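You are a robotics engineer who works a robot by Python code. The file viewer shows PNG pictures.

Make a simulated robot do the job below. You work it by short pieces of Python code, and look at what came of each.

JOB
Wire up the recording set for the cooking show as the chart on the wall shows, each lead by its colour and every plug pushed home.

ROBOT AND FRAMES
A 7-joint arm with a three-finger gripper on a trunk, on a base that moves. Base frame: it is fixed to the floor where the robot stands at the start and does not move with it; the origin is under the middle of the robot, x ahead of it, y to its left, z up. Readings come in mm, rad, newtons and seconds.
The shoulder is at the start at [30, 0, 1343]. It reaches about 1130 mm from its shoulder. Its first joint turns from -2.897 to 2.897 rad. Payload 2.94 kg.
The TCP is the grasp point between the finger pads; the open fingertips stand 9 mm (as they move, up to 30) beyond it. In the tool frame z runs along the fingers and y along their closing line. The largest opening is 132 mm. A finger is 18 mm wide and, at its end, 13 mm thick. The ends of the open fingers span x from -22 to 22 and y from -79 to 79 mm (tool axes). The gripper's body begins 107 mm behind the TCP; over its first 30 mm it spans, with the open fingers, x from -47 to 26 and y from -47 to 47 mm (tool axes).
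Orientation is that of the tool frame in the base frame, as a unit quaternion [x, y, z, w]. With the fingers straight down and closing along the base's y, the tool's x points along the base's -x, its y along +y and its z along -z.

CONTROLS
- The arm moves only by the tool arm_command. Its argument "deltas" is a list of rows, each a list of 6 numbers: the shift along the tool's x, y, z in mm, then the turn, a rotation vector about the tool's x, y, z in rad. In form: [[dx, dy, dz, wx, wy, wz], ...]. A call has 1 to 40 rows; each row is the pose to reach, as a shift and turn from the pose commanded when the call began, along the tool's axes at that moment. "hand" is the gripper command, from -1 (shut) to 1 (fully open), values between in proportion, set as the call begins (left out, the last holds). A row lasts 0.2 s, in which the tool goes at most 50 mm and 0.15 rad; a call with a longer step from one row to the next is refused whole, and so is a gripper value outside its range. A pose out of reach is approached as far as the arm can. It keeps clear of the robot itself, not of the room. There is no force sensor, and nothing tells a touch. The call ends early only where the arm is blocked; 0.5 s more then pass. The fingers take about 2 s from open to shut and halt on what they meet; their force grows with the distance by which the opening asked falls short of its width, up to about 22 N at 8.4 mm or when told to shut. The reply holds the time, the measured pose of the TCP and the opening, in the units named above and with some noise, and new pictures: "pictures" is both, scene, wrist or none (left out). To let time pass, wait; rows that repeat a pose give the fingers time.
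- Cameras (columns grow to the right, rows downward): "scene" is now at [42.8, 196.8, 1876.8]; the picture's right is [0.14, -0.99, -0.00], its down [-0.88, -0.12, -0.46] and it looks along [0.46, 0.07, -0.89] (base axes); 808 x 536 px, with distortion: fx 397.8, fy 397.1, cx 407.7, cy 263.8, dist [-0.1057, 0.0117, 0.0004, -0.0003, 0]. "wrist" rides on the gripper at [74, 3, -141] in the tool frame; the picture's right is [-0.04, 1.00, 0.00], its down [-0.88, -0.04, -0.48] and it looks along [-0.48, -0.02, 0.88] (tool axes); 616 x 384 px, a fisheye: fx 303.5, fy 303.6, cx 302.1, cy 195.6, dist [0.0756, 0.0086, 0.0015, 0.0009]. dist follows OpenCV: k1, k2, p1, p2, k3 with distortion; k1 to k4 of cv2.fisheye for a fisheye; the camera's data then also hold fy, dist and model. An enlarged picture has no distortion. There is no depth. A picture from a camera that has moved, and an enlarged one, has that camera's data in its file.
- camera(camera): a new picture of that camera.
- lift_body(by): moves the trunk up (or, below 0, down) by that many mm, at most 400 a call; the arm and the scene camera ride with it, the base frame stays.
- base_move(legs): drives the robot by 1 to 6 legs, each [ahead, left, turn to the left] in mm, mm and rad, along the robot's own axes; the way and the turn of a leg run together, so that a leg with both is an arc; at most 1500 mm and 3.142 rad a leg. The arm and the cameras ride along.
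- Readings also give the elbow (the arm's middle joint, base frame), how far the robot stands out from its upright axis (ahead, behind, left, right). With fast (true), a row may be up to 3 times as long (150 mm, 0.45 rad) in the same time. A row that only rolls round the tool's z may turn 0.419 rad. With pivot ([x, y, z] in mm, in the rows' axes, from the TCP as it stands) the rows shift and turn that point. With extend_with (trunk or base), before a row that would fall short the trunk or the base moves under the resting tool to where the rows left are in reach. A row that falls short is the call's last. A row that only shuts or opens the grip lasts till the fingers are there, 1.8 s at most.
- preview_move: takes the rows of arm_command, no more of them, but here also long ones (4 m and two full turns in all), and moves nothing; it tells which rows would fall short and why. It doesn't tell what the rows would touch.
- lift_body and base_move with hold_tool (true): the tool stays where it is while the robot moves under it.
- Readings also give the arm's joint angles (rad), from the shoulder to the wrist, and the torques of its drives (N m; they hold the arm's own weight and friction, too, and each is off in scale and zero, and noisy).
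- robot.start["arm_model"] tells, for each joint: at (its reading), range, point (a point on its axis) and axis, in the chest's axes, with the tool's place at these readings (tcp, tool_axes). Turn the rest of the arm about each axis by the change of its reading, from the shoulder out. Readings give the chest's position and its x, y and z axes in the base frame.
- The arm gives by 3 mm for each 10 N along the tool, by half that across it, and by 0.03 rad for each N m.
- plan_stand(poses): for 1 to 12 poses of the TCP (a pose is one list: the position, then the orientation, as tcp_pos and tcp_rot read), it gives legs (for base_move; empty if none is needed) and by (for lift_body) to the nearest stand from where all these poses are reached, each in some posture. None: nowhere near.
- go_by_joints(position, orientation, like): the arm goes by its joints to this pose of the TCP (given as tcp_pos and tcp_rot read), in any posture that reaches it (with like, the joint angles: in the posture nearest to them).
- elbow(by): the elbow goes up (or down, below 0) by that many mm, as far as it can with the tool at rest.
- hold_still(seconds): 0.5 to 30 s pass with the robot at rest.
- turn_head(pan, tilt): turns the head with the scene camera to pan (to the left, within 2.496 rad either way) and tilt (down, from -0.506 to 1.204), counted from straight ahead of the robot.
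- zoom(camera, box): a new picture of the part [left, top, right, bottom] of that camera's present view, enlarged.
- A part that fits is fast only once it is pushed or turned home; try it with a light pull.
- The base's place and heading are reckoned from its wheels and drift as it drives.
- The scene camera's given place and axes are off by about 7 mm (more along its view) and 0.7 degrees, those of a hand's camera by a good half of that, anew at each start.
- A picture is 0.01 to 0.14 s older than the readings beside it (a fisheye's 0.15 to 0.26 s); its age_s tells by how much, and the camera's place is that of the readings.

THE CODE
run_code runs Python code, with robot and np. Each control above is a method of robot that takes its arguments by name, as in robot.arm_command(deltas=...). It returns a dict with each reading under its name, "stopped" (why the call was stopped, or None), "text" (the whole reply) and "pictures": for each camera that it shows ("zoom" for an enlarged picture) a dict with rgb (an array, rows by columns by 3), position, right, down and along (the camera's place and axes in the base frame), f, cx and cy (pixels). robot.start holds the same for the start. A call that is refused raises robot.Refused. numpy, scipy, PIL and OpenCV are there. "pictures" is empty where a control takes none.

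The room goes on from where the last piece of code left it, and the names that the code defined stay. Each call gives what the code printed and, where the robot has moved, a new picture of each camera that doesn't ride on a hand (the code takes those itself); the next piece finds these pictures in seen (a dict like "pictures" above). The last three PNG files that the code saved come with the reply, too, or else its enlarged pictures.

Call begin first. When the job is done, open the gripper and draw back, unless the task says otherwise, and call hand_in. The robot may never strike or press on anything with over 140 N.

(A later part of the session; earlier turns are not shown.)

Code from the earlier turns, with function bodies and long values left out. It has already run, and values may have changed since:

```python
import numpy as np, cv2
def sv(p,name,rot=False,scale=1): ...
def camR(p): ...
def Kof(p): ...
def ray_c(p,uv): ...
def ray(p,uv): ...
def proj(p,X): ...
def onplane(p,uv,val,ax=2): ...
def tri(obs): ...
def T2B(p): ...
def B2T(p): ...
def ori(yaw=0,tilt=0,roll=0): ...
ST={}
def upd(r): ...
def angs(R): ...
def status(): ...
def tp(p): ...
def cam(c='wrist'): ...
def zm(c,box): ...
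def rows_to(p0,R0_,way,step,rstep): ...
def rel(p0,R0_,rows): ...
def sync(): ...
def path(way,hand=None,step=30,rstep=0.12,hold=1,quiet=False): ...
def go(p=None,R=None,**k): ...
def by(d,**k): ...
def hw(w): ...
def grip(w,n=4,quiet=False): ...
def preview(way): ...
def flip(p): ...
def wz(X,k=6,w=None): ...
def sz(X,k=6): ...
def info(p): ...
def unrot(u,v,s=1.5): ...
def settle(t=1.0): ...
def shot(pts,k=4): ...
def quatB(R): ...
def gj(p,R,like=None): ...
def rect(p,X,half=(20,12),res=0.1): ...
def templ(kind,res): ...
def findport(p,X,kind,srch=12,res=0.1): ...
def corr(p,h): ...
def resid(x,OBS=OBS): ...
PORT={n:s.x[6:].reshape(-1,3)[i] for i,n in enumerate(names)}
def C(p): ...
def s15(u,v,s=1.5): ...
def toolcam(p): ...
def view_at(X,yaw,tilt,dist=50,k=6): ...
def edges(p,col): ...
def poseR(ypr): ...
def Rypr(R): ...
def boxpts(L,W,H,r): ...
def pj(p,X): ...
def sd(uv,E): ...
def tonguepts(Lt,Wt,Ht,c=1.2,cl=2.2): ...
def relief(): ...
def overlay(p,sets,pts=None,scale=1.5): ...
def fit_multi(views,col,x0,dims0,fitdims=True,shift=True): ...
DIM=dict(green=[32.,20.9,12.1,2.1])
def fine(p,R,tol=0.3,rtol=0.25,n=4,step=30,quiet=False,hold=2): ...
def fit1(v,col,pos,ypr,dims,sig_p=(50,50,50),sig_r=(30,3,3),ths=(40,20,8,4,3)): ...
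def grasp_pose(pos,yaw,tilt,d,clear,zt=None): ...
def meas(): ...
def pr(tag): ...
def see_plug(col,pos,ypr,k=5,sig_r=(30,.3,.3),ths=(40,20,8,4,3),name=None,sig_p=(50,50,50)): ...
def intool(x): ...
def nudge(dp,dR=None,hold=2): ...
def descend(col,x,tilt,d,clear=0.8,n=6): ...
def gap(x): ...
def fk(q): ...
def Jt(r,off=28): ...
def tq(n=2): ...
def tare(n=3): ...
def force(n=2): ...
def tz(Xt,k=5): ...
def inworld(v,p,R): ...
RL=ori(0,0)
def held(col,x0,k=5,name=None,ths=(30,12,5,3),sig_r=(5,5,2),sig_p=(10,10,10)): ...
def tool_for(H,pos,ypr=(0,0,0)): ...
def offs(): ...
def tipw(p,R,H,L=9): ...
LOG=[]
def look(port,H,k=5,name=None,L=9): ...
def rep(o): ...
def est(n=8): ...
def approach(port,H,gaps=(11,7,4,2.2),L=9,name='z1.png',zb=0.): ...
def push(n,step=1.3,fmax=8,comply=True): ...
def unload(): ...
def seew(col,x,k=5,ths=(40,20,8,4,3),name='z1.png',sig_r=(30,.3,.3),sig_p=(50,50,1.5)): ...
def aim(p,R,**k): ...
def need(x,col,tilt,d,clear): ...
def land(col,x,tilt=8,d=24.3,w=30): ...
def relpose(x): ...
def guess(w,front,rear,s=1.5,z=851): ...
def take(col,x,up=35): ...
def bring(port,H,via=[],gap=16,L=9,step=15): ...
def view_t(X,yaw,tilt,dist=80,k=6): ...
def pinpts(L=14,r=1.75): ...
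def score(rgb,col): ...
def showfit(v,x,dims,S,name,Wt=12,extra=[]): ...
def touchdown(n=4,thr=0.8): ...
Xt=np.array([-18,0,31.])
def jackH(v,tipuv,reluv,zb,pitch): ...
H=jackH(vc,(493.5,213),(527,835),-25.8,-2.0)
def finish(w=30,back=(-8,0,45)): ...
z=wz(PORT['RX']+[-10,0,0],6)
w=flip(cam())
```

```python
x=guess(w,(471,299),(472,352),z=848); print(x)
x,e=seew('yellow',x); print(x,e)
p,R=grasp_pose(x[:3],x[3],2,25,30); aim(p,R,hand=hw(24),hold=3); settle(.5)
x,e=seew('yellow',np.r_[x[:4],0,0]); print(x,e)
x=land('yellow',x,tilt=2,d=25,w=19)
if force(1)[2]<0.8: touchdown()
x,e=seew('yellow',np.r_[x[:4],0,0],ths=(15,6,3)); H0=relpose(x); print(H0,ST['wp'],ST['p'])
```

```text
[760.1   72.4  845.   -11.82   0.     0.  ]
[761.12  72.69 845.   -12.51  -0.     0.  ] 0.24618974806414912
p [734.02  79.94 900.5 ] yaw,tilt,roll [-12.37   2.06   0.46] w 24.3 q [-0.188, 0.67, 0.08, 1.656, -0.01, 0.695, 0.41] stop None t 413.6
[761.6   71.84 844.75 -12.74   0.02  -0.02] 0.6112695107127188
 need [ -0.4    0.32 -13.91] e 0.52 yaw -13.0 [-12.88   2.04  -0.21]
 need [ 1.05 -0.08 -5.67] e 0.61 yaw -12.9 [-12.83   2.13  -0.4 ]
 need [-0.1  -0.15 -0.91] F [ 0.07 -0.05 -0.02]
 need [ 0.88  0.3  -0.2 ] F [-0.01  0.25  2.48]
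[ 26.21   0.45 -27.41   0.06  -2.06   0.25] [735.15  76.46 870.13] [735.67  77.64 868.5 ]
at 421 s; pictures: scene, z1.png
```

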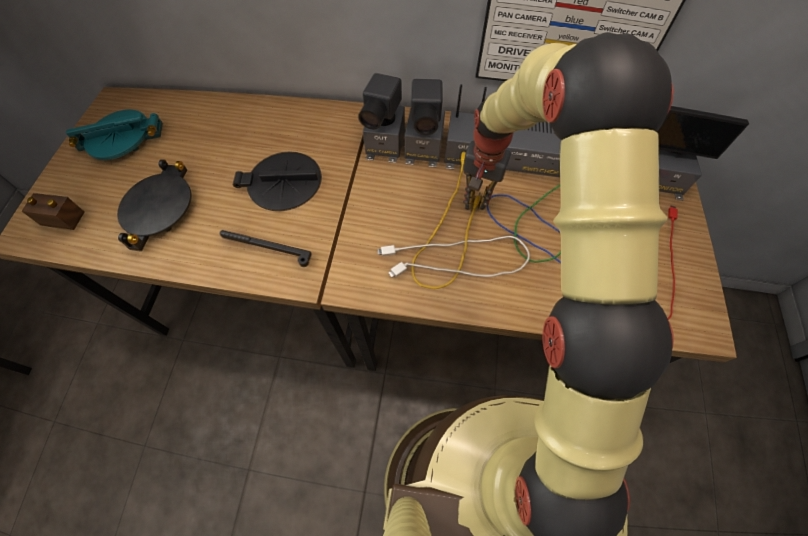

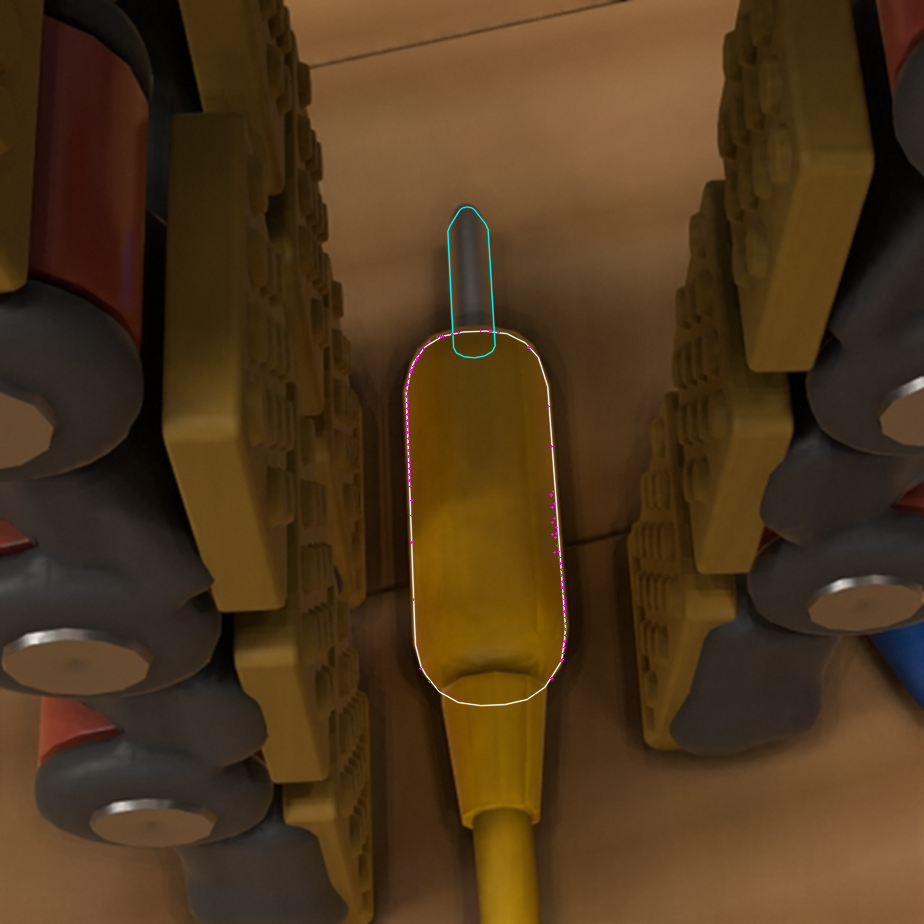

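```python
grip(0,n=5)
by([0,0,35],step=8,hold=2); settle(.5)
vd=tz(Xt,5)
showfit(inworld(vd,np.zeros(3),RL),H,DIM['yellow'],None,'z2.png')
```

```text
p [734.85  78.12 868.8 ] yaw,tilt,roll [-12.84   1.95  -0.33] w 12.1 q [-0.192, 0.71, 0.101, 1.639, -0.03, 0.656, 0.435] stop None t 422.7
p [736.45  78.9  904.9 ] yaw,tilt,roll [-12.84   1.95  -0.33] w 12.1 q [-0.192, 0.667, 0.084, 1.641, -0.028, 0.716, 0.433] stop None t 424.2
at 425 s; pictures: scene, z2.png
```

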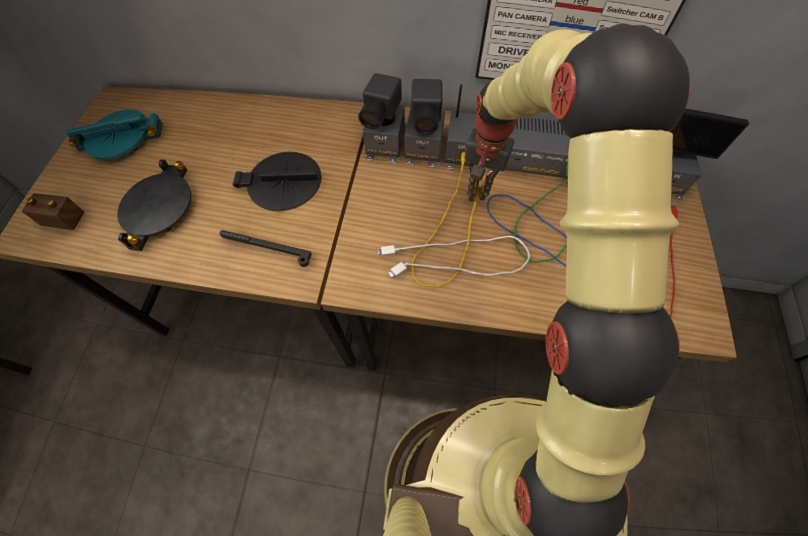

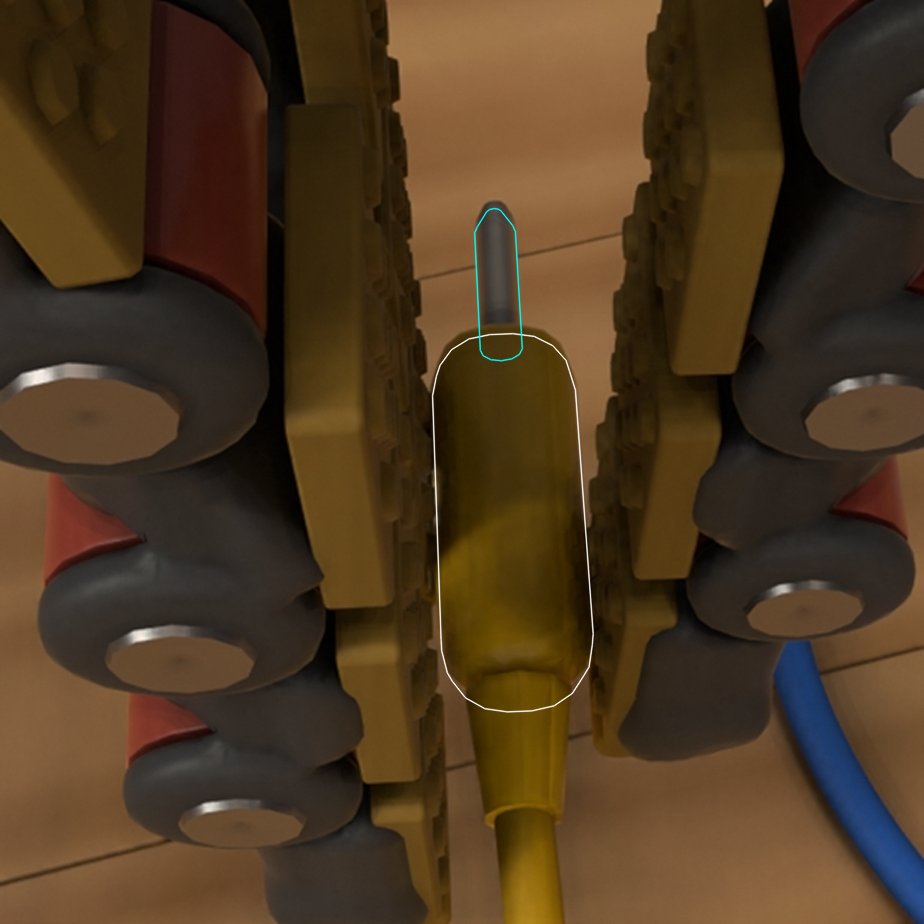

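```python
H=jackH(vd,(494.5,205.5),(526,826),-25.9,-2.0); print(H)
bring('MIC',H,L=14,gap=14,via=[([790,0,895],(-15,0,0))])
```

```text
length tip-relief end 56.80375740438066
[ 26.63  -0.83 -25.9   -0.33  -2.     0.  ]
p [806.14 -65.19 913.1 ] yaw,tilt,roll [0.49 2.67 0.16] w 12.1 q [0.037, 0.771, 0.051, 1.454, 0.005, 0.815, -0.051] stop None t 427.8
rot err [-0.16  0.52 -0.03] [14.14  1.49  2.06] 0.9585331678390503
at 429 s; pictures: scene, z1.png
```

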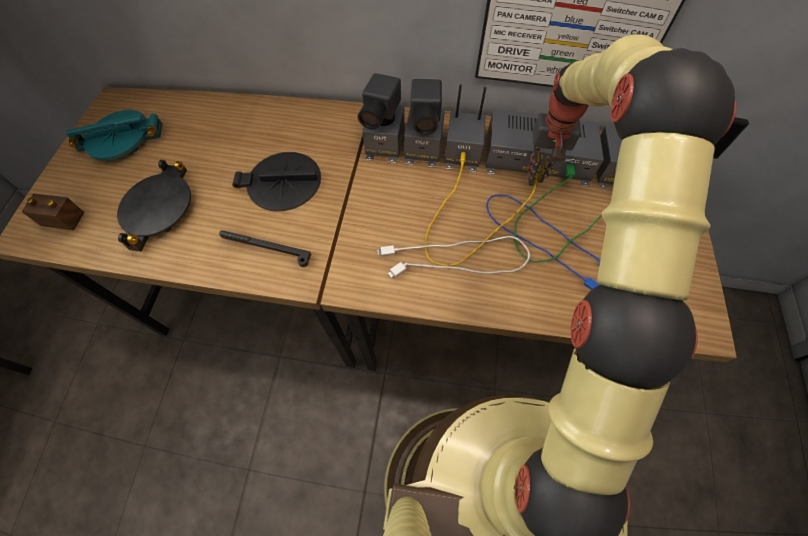

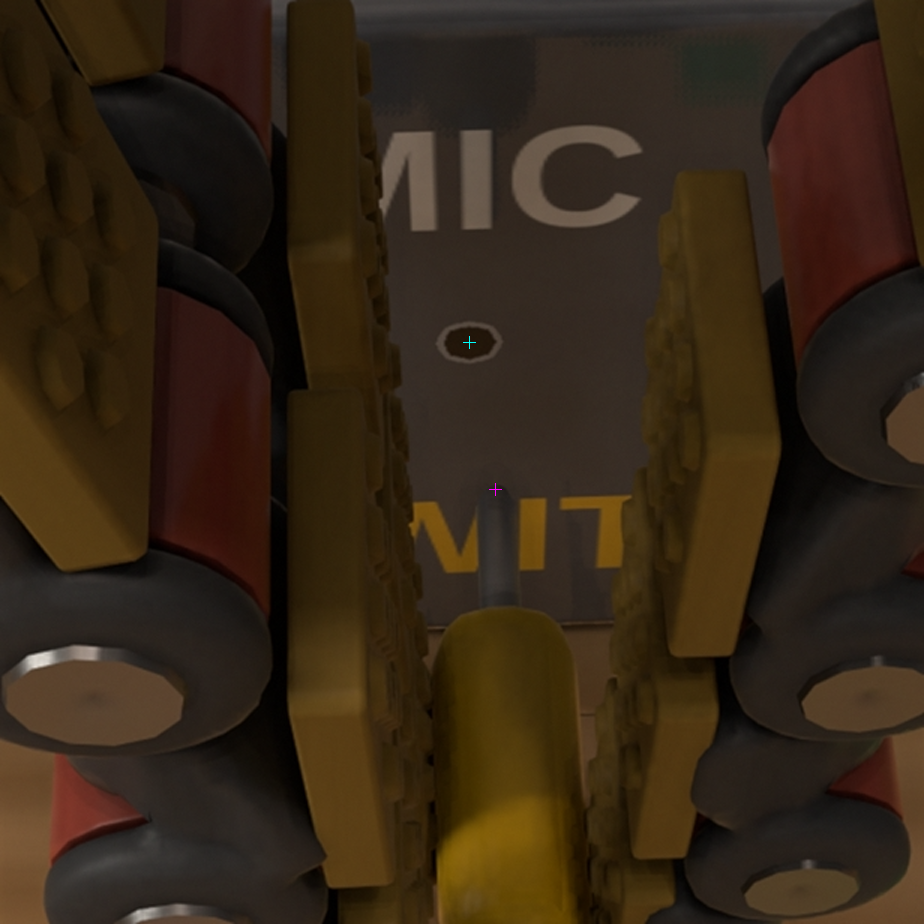

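```python
approach('MIC',H,gaps=(12,9.5,7,4.5,2.5),L=14,zb=-0.25)
ST['u0']=ST['cp'][0]; ST['F']=np.zeros(3); ST['g0']=est()[0]
push(5,fmax=3.5)
o=look('MIC',H,name='z1.png',L=14,k=7)
```

```text
gap,left,up [11.77  0.31  0.25] s 0.95 [ 0.48  1.68 -0.08]
gap,left,up [ 9.83 -0.02  0.26] s 0.95 [ 0.49  1.63 -0.08]
gap,left,up [ 6.86  0.01 -0.26] s 0.94 [ 0.48  1.64 -0.1 ]
gap,left,up [ 4.33 -0.9   0.92] s 0.92 [ 0.49  1.61 -0.09]
gap,left,up [ 2.64  0.24 -0.22] s 0.89 [ 0.45  1.62 -0.1 ]
adv 1.3 F [-0.02  0.05 -0.22] read-cp [-0.66  0.47 -0.76] [ 0.48  1.61 -0.06] w 12.1
adv 2.6 F [-0.02  0.06 -0.05] read-cp [1.08 1.25 0.44] [ 0.48  1.61 -0.06] w 12.1
adv 3.9 F [-0.   -0.06 -0.38] read-cp [-0.6  -0.    0.14] [ 0.48  1.61 -0.06] w 12.1
adv 5.2 F [-0.44  0.36 -1.51] read-cp [-1.03  1.14  0.04] [ 0.48  1.61 -0.06] w 12.1
adv 6.5 F [-2.19 -0.47 -3.06] read-cp [-1.54  0.56  0.04] [ 0.48  1.27 -0.03] w 12.1
at 442 s; pictures: scene, z1.png
```

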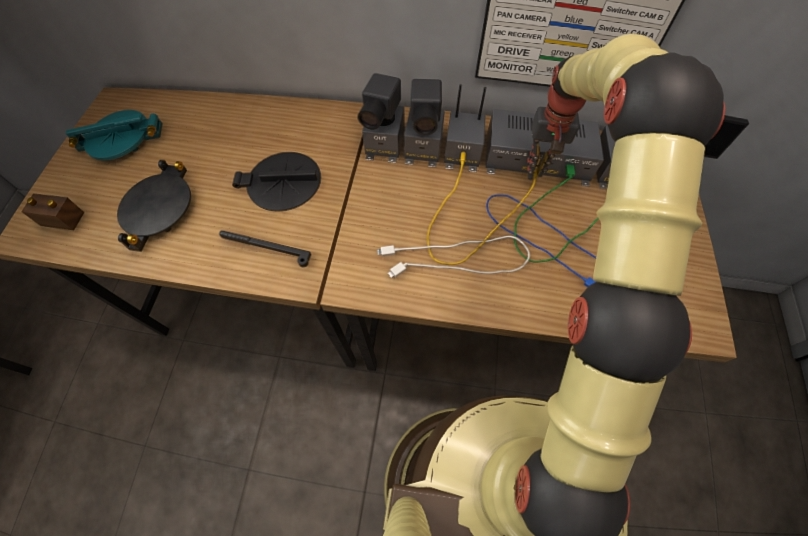

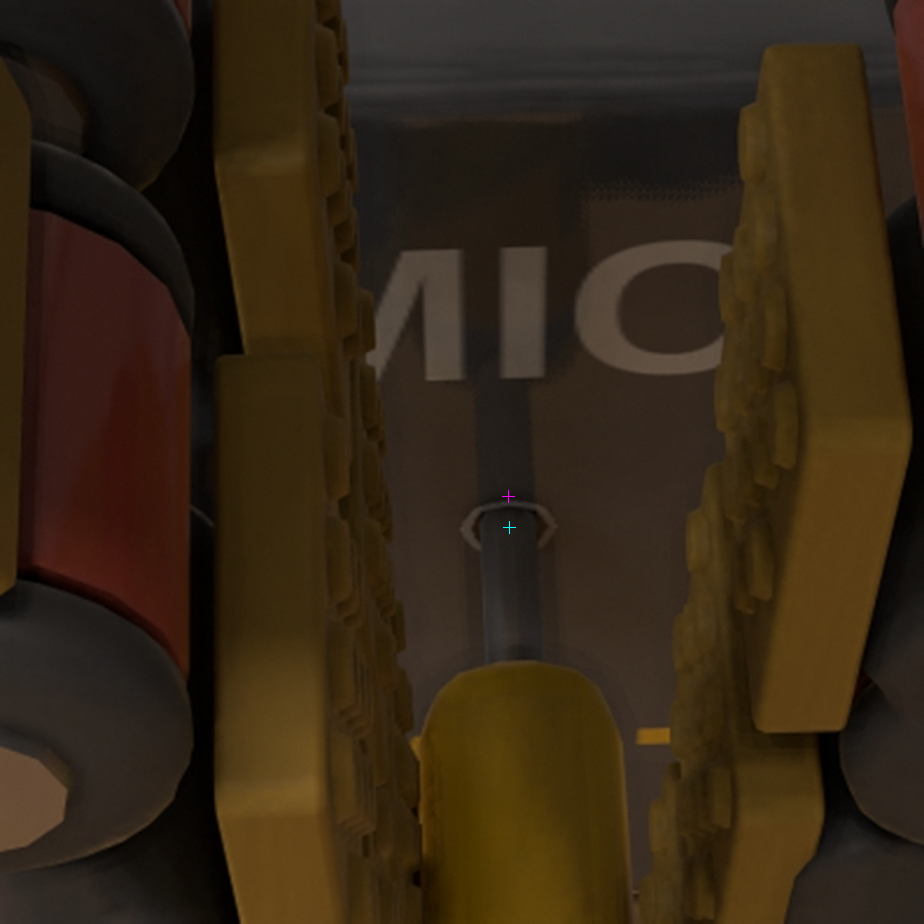

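```python
push(18,fmax=17)
o=look('MIC',H,name='z1.png',L=14,k=5)
if ST['cp'][0]-ST['u0']>20:
    finish(22,(-15,0,40))
    go([770,-20,960],ori(-40,10),hand=hw(60),hold=2); settle(.5)
    z=wz(PORT['MIC']+[-10,0,0],6); sv(z,'z2.png',scale=1.5)
```

```text
adv 7.8 F [-2.6   0.49 -1.75] read-cp [-0.92  1.88  0.4 ] [ 0.59  1.48 -0.17] w 12.1
adv 9.1 F [-4.27  0.78 -1.88] read-cp [-1.25  1.16  1.  ] [ 0.48  1.38 -0.04] w 12.1
adv 10.4 F [-3.24  0.54 -2.15] read-cp [-1.34  1.51 -0.5 ] [ 0.48  1.38 -0.04] w 12.1
adv 11.7 F [-4.15  0.56 -1.6 ] read-cp [-0.63  0.87  0.3 ] [ 0.48  1.38 -0.04] w 12.1
adv 13.0 F [-4.72  0.68 -1.5 ] read-cp [-1.84  0.85  0.3 ] [ 0.48  1.38 -0.04] w 12.1
adv 14.3 F [-8.16  0.37 -0.17] read-cp [-3.7   1.07 -0.6 ] [ 0.48  1.27 -0.03] w 12.1
adv 15.6 F [-10.74   0.26   0.16] read-cp [-2.8   1.31 -0.9 ] [ 0.59  1.25 -0.14] w 12.1
adv 16.9 F [-12.68   0.08  -0.27] read-cp [-4.25  1.55  0.1 ] [ 0.59  1.14 -0.13] w 12.1
adv 18.2 F [-9.45 -0.21 -1.82] read-cp [-2.44  2.71 -0.6 ] [ 0.59  1.25 -0.14] w 12.1
adv 19.5 F [-10.16   0.19  -3.65] read-cp [-3.64  2.69 -0.5 ] [ 0.48  1.04 -0.  ] w 12.1
adv 20.8 F [-11.14  -0.03  -1.76] read-cp [-2.8   1.21 -0.26] [ 0.37  1.02 -0.11] w 12.1
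adv 22.1 F [-13.47  -0.1   -0.61] read-cp [-4.1   1.21 -0.26] [ 0.59  0.9  -0.22] w 12.1
adv 23.4 F [-16.29  -0.12  -0.19] read-cp [-5.19  1.26 -0.46] [ 0.37  0.91 -0.1 ] w 12.1
adv 24.7 F [-20.02   1.31  -1.58] read-cp [-4.67  0.66  0.64] [ 0.48  0.57 -0.06] w 12.1
unloaded [ 3.28 -1.34 -0.84] adv 18.6
light pull [ 3.02 -1.35  1.63] after 2.0 mm
unloaded [-0.48  0.7  -1.55] adv 17.6
p [822.63 -64.68 951.7 ] yaw,tilt,roll [ 0.59  1.59 -0.18] w 22.4 q [0.033, 0.777, 0.023, 1.377, 0.0, 0.934, -0.045] stop None t 473.0
p [769.84 -18.   960.5 ] yaw,tilt,roll [-40.21   9.82   0.44] w 60.4 q [-0.079, 0.574, 0.108, 1.62, -0.175, 0.714, 0.901] stop None t 475.1
at 476 s; pictures: scene, z1.png, z2.png
```

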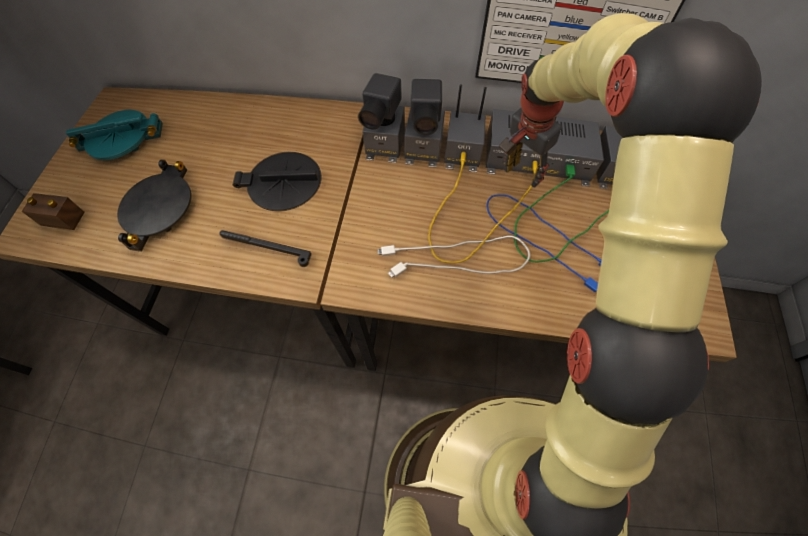

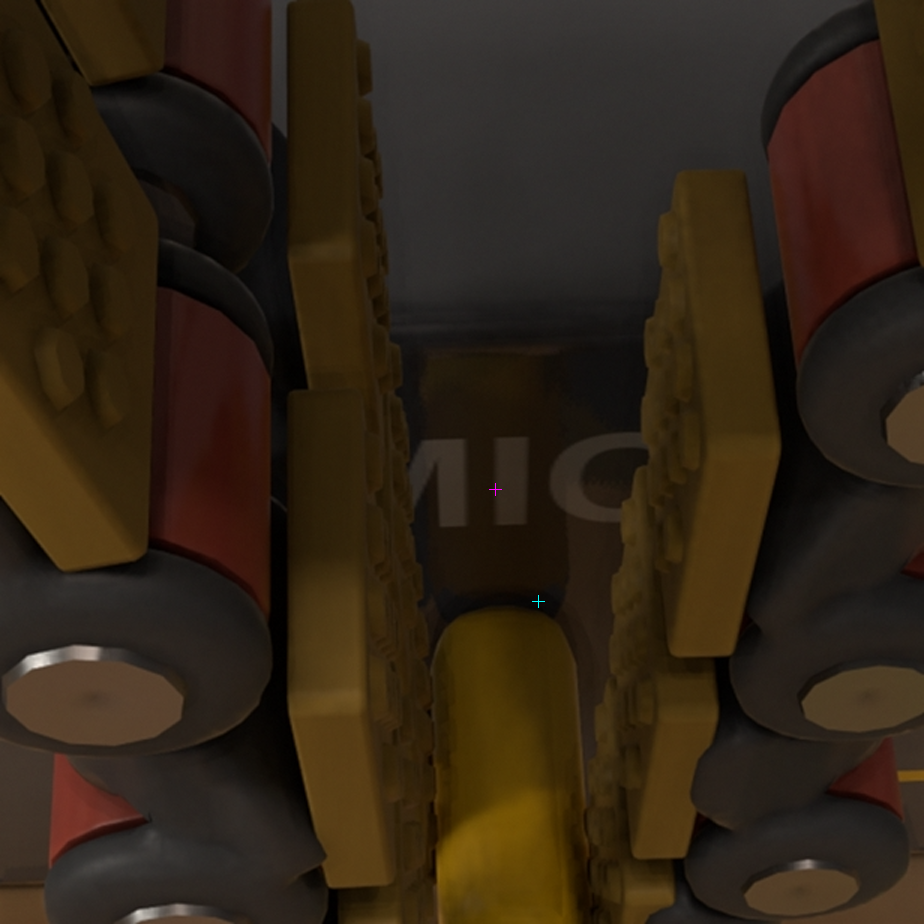

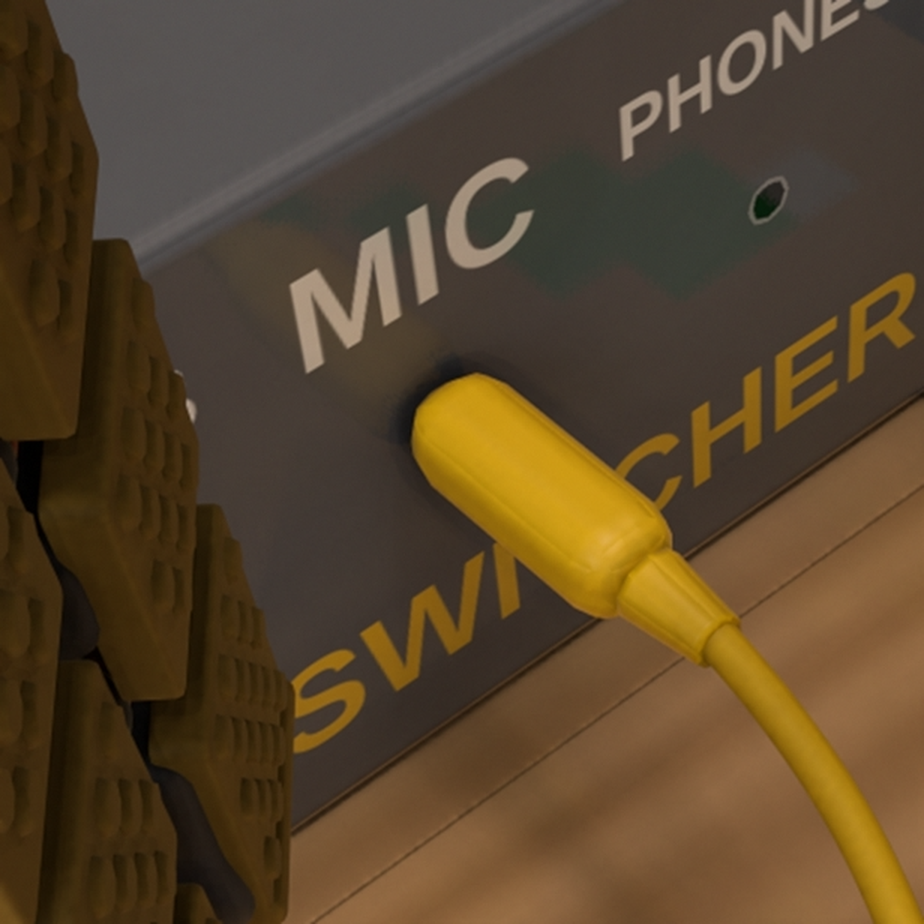

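```python
go([680,-100,1000],ori(-40,8),hold=2)
r=upd(robot.lift_body(by=-170,hold_tool=True)); settle(); print(r['text']); sync(); status()
go([630,-215,935],ori(-120,8),hand=hw(60),hold=2); settle(.5)
w=flip(cam()); sv(w,'w.png',scale=1.5)
```

```text
p [680.19 -99.01 998.6 ] yaw,tilt,roll [-39.74   7.98   0.18] w 60.4 q [0.065, 0.356, 0.141, 1.841, -0.124, 0.686, 0.719] stop None t 477.2
time_s: 480.4
tcp_pos: [685.4, 47.3, 999.6]
tcp_rot: [0.237, 0.969, -0.015, 0.068]
width: 60.4
joint angles: [0.066, 0.239, 0.024, 1.712, -0.091, 1.047, 0.668]
joint torques: [0.88, -33.17, -23.14, -17.48, -0.08, -0.37, 0.08]
elbow: [256.9, 3.6, 1393.4]
trunk travel left (down, up): [-33.0, 507.0]
robot x, y, heading: [76.8, -25.1, 0.211]
stands out: [658.0, 274.0, 283.0, 270.0]
chest position: [79.4, -22.3, 971.7]
chest axes: [[0.9776, 0.2103, -0.0043], [-0.2103, 0.9776, -0.0007], [0.0041, 0.0016, 1.0]]
head pan, tilt: [0.141, 1.087]
p [679.92 -98.85 999.2 ] yaw,tilt,roll [-39.86   7.9    0.05] w 60.4 q [0.065, 0.241, 0.024, 1.712, -0.091, 1.047, 0.67] stop None t 481.4
p [ 630.35 -215.79  935.2 ] yaw,tilt,roll [-120.05    7.66   -0.2 ] w 60.4 q [0.26, 0.288, 0.099, 1.716, -0.147, 1.075, 1.908] stop None t 484.5
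at 485 s; pictures: scene, w.png
```

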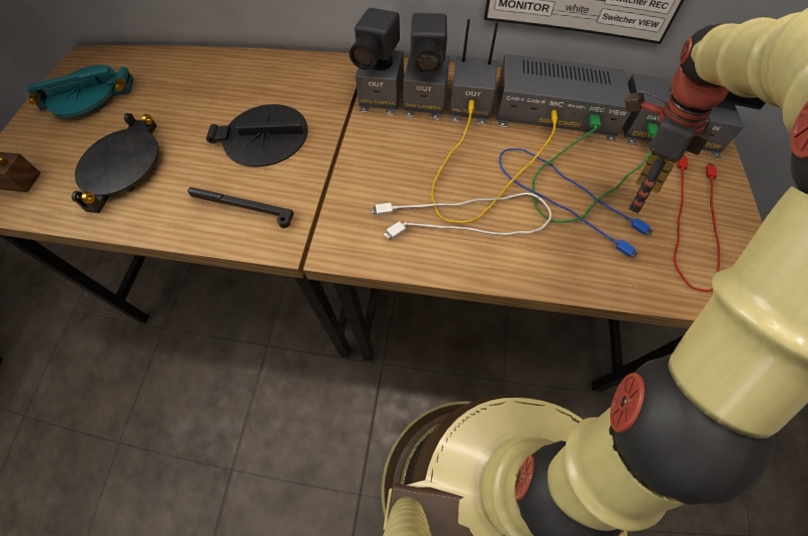

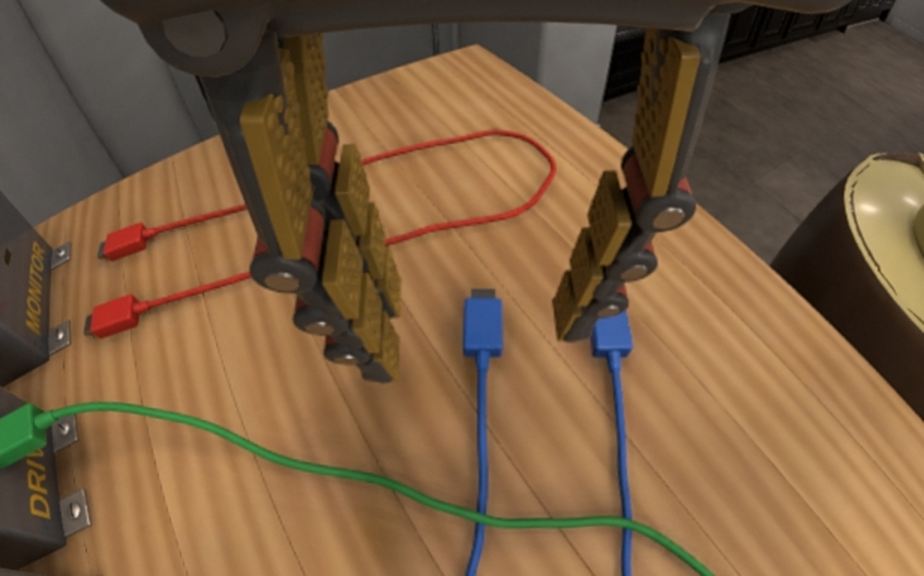

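```python
x=guess(w,(483,298),(483,350)); print(x)
Bc=x[:3]+poseR(x[3:])@[-12,0,0]
BV=[view_t(Bc,-120,5),view_t(Bc,-60,15),view_t(Bc,10,20,90)]
x,e,sel=fit_multi(BV,'blue',x[:4],[32,22,12,2]); print(x,e)
R=poseR([x[3],0,0])
for i,v in enumerate(BV):
    v2=dict(v); v2['cx']+=x[8+2*i]; v2['cy']+=x[9+2*i]
    sv(overlay(v2,[(boxpts(*x[4:8])@R.T+x[:3],(255,255,255)),(tonguepts(9,14,4.5)@R.T+x[:3],(255,255,0))] if i<2 else [],sel[i]),f'z{i+1}.png')
```

```text
[ 598.03 -258.68  845.   -123.42    0.      0.  ]
p [ 627.78 -211.14  913.5 ] yaw,tilt,roll [-119.86    5.18   -0.1 ] w 60.4 q [0.274, 0.283, 0.122, 1.747, -0.101, 1.012, 1.873] stop None t 485.7
p [ 578.14 -201.27  903.4 ] yaw,tilt,roll [-60.33  15.19   0.36] w 60.4 q [0.227, 0.056, 0.199, 2.023, -0.297, 0.695, 1.037] stop None t 488.5
p [ 538.64 -258.28  906.8 ] yaw,tilt,roll [10.22 20.19 -0.02] w 60.4 q [0.595, -0.031, 0.251, 2.082, 0.428, 0.625, -1.096] stop None t 492.5
[ 597.71 -260.59  845.93 -123.73   31.74   20.56   12.21    2.11   -1.77   -1.83   -3.21    2.86    2.63    7.9 ] 0.39685832387969433
at 493 s; pictures: scene, z1.png, z2.png, z3.png
```

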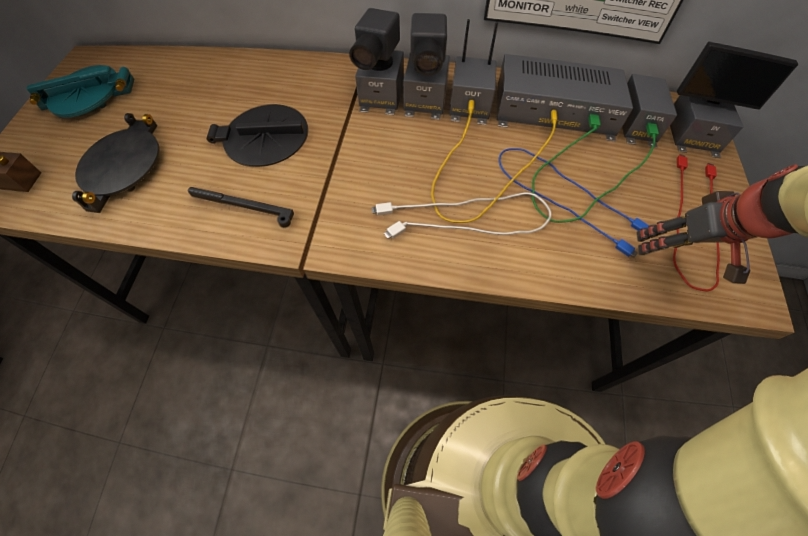

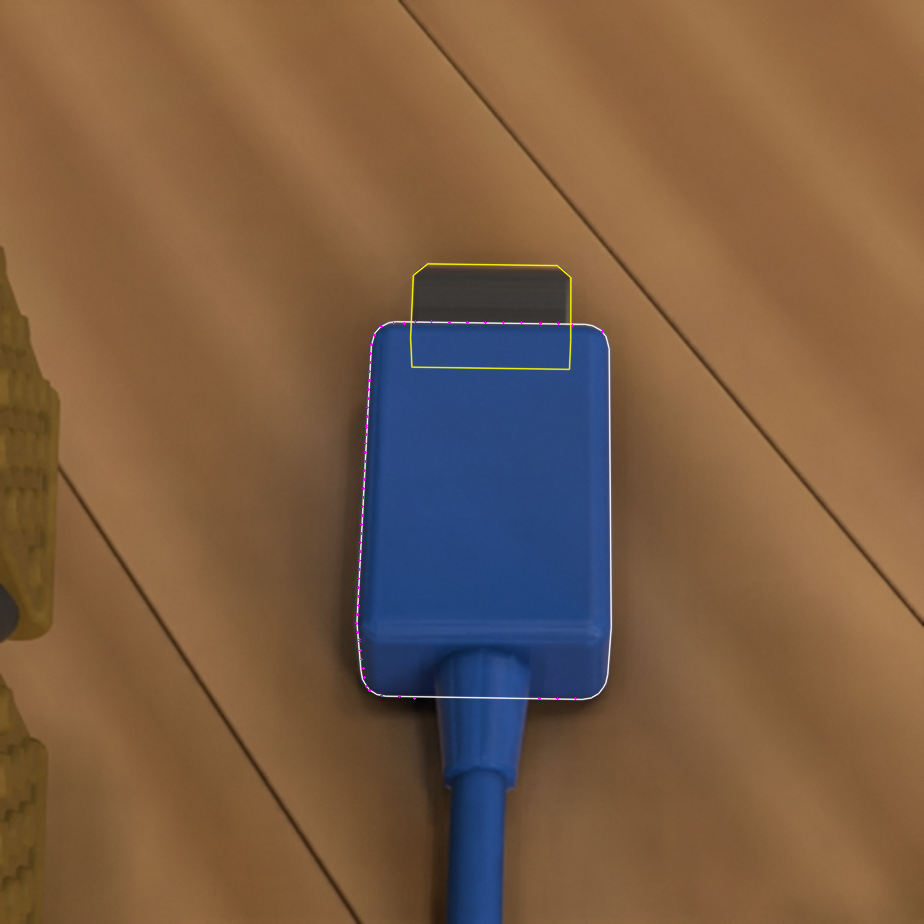

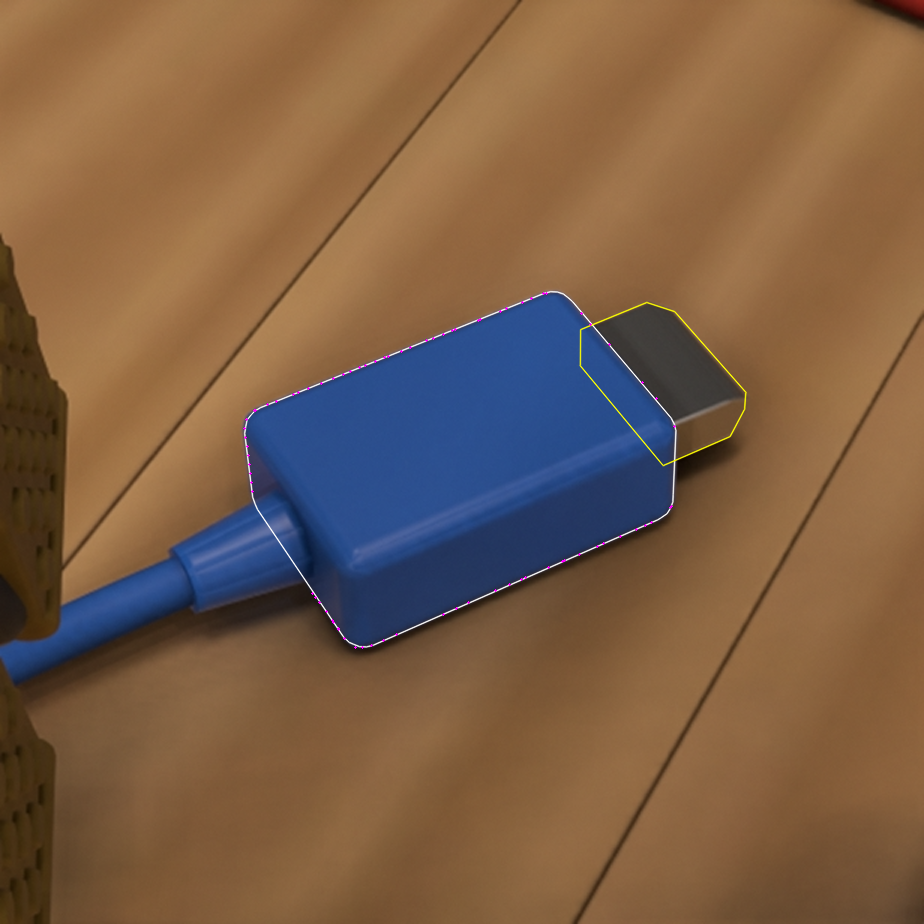

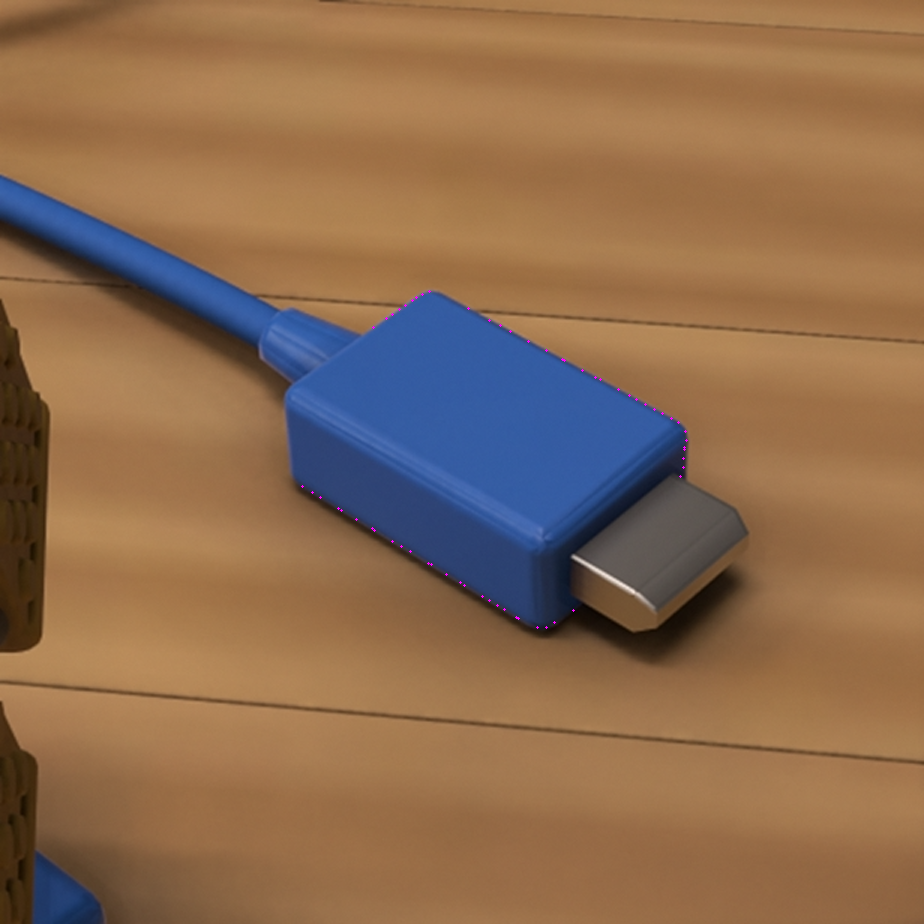

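```python
DIM['blue']=[31.9,20.7,12.2,2.1]
x=np.array([597.5,-260.7,845,-123.7,0,0])
def pick(col,x,tilt=8,d=24.3,w0=36):
    p,R=grasp_pose(x[:3],x[3],tilt,d,35); aim(p,R,hand=hw(w0),hold=3); settle(.5)
    x,e=seew(col,np.r_[x[:4],0,0]); print(x,e)
    x=land(col,x,tilt=tilt,d=d)
    if force(1)[2]<0.8:
        touchdown(3); x,e=seew(col,np.r_[x[:4],0,0],ths=(15,6,3))
    return x
go([590,-240,940],ori(-50,8),hold=0,quiet=True)
x=pick('blue',x)
H=take('blue',x)
```

```text
p [ 613.06 -236.49  906.6 ] yaw,tilt,roll [-123.51    8.18   -0.03] w 36.1 q [0.3, 0.26, 0.175, 1.73, -0.159, 1.018, 1.939] stop None t 498.0
[ 598.79 -260.73  846.38 -123.63    0.03   -0.05] 0.3911829994813709
 need [ -0.42  -0.99 -13.94] e 0.41 yaw -123.4 [-123.3     8.09    0.01]
 need [ 0.29 -0.35 -5.12] e 0.47 yaw -123.5 [-123.43    8.16   -0.14]
 need [-0.73  0.26 -1.6 ] F [ 0.05 -0.04  0.17]
 need [ 0.71  0.46 -0.35] F [ 0.04 -0.14  0.11]
 down F [-0.05 -0.01  3.05]
before [ 25.     0.25 -30.98  -0.14  -7.94  -0.09]
p [ 614.95 -234.85  905.3 ] yaw,tilt,roll [-123.26    8.02   -0.08] w 21.3 q [0.295, 0.258, 0.182, 1.724, -0.157, 1.019, 1.943] stop None t 510.3
free fit [ 25.68  -0.83 -31.09  -0.34  -8.68  -0.08] 0.7916185056627729
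tied fit [ 26.14  -0.8  -31.75  -0.21  -7.9   -0.16] 0.9142247250406045
at 511 s; pictures: scene, z1.png, z2.png
```

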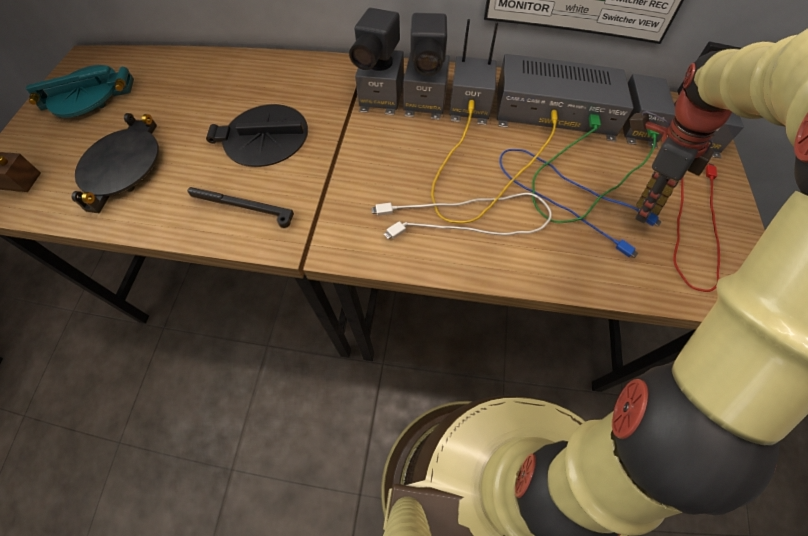

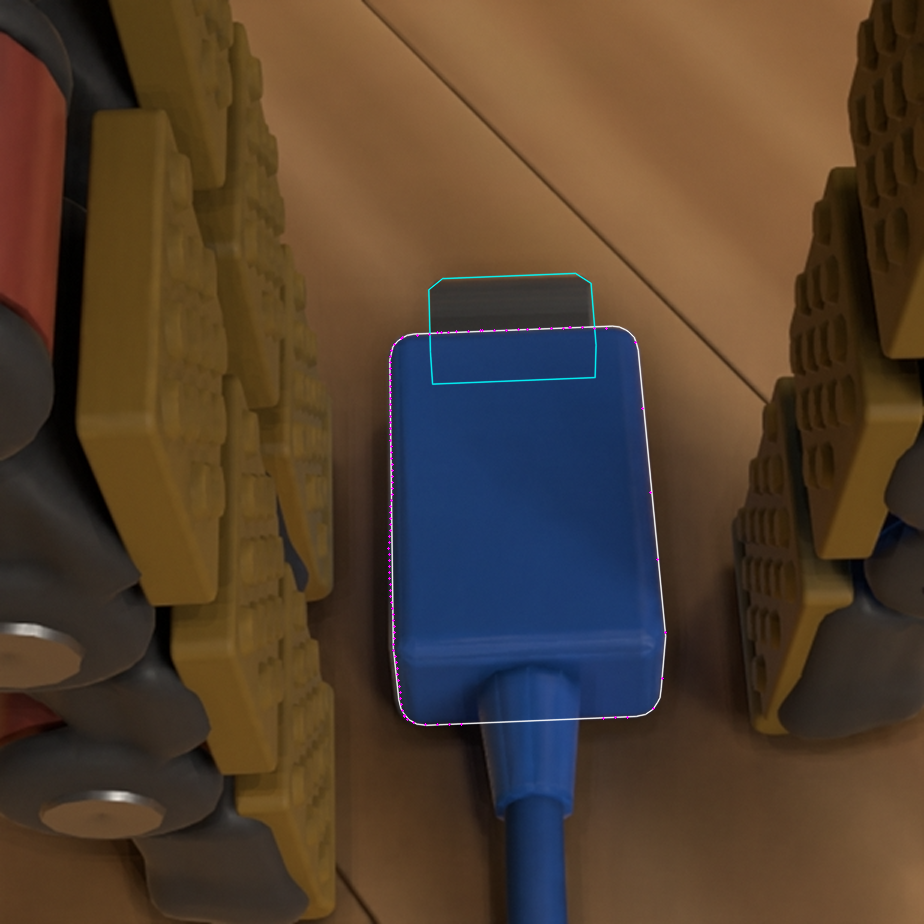

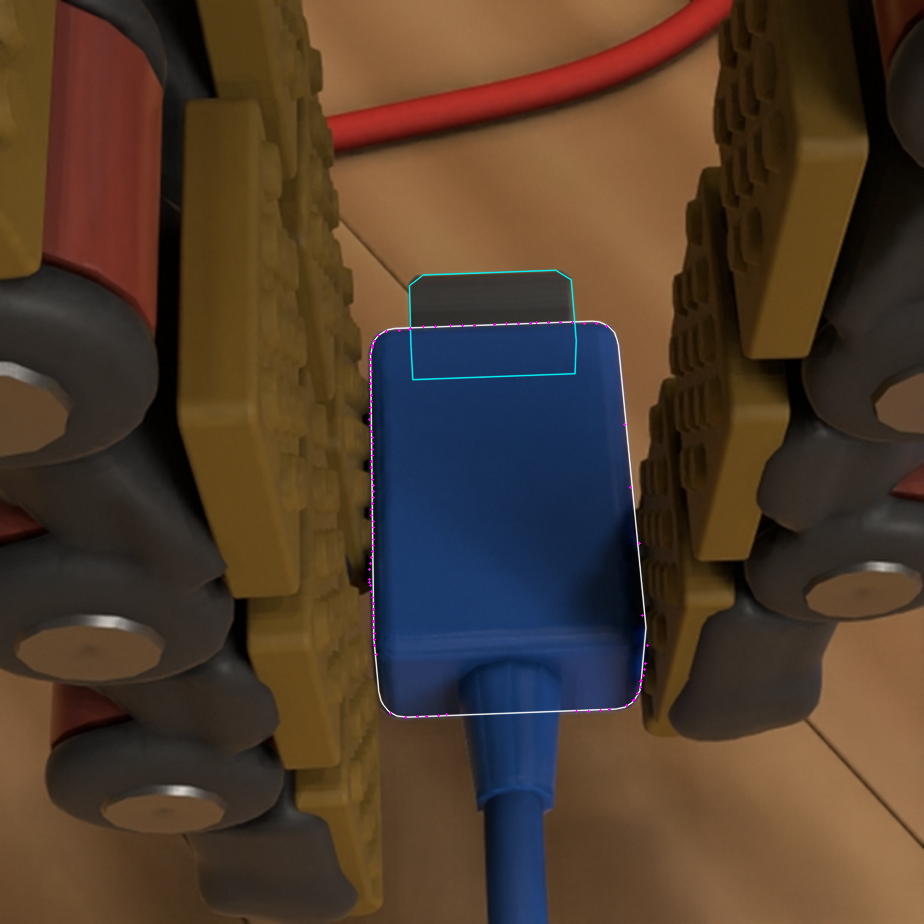

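```python
def carry(H,way,step=15,hold=2):
    o=ST['cp']-ST['p']; dR=ST['R'].T@ST['cR']
    path([(a+o,b@dR) for a,b in [tool_for(H,a,(y,0,0)) for a,y in way]],step=step,hold=hold); settle(.5)
def overview(name='z3.png',box=(340,60,800,340)): sv(zm('scene',box),name)
carry(H,[([540,-400,900],-115),([520,-470,940],-105)])
overview()
```

```text
p [ 526.63 -440.18  969.7 ] yaw,tilt,roll [-104.69    8.19    0.09] w 21.3 q [0.695, 0.241, 0.138, 1.646, -0.147, 1.056, 1.201] stop None t 514.9
at 515 s; pictures: scene, z3.png
```

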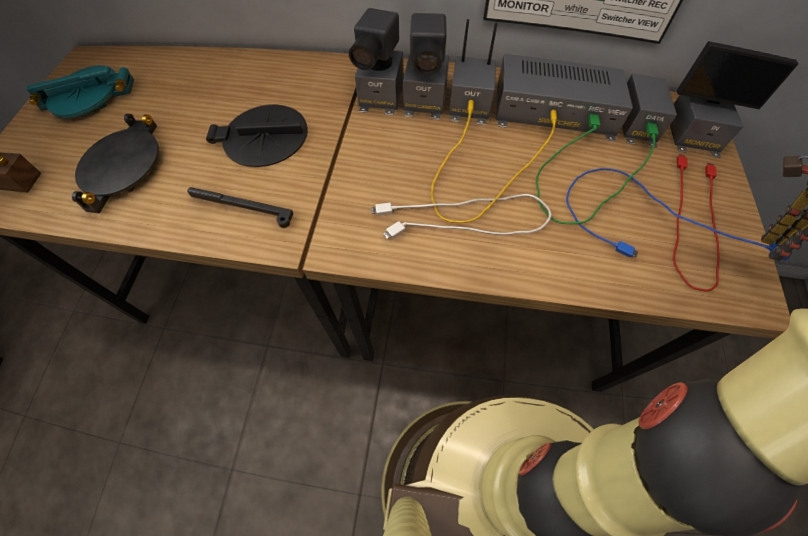

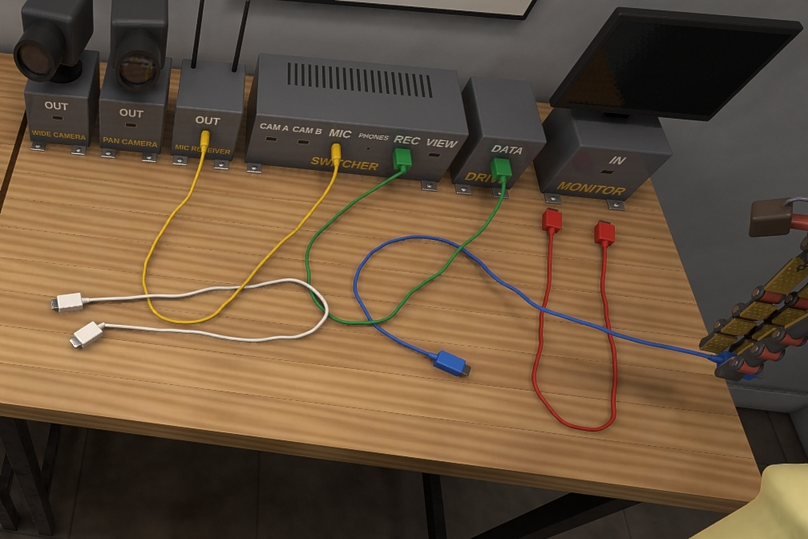

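```python
carry(H,[([400,-530,990],-125)])
overview()
```

```text
p [ 419.21 -505.05 1016.2 ] yaw,tilt,roll [-124.65    7.67    0.11] w 21.3 q [0.909, 0.188, 0.112, 1.632, -0.14, 1.169, 1.318] stop None t 518.2
at 519 s; pictures: scene, z3.png
```

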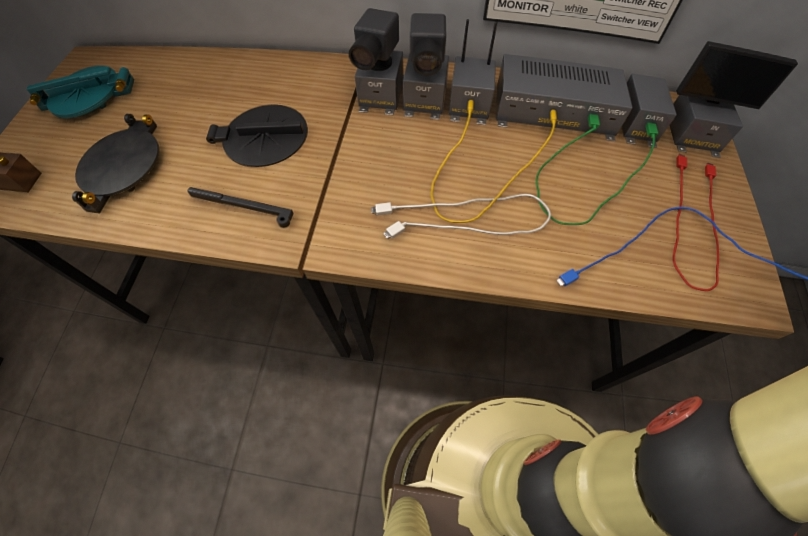

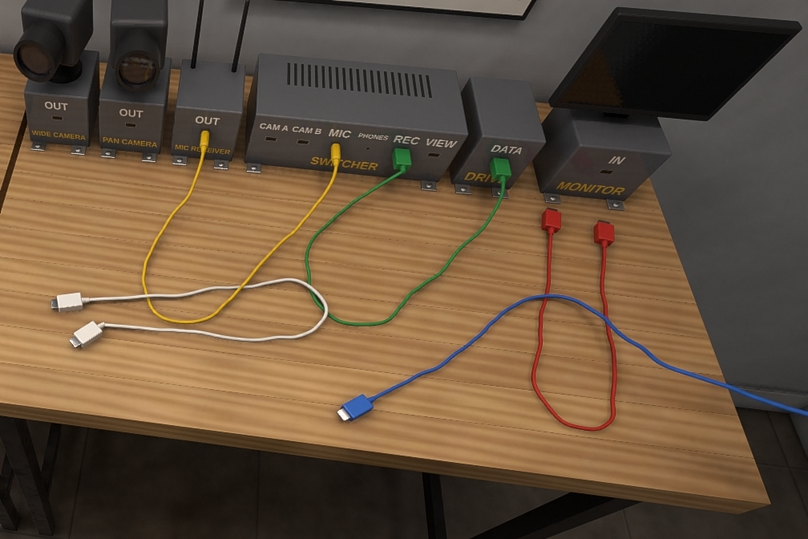

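```python
carry(H,[([540,-540,1000],-85),([680,-480,1010],-50),([750,-380,1010],-30)])
overview()
```

```text
p [ 723.46 -364.66 1039.9 ] yaw,tilt,roll [-30.1    7.83   0.42] w 21.3 q [0.48, 0.469, 0.047, 1.241, 0.003, 1.244, 0.042] stop None t 525.1
at 526 s; pictures: scene, z3.png
```

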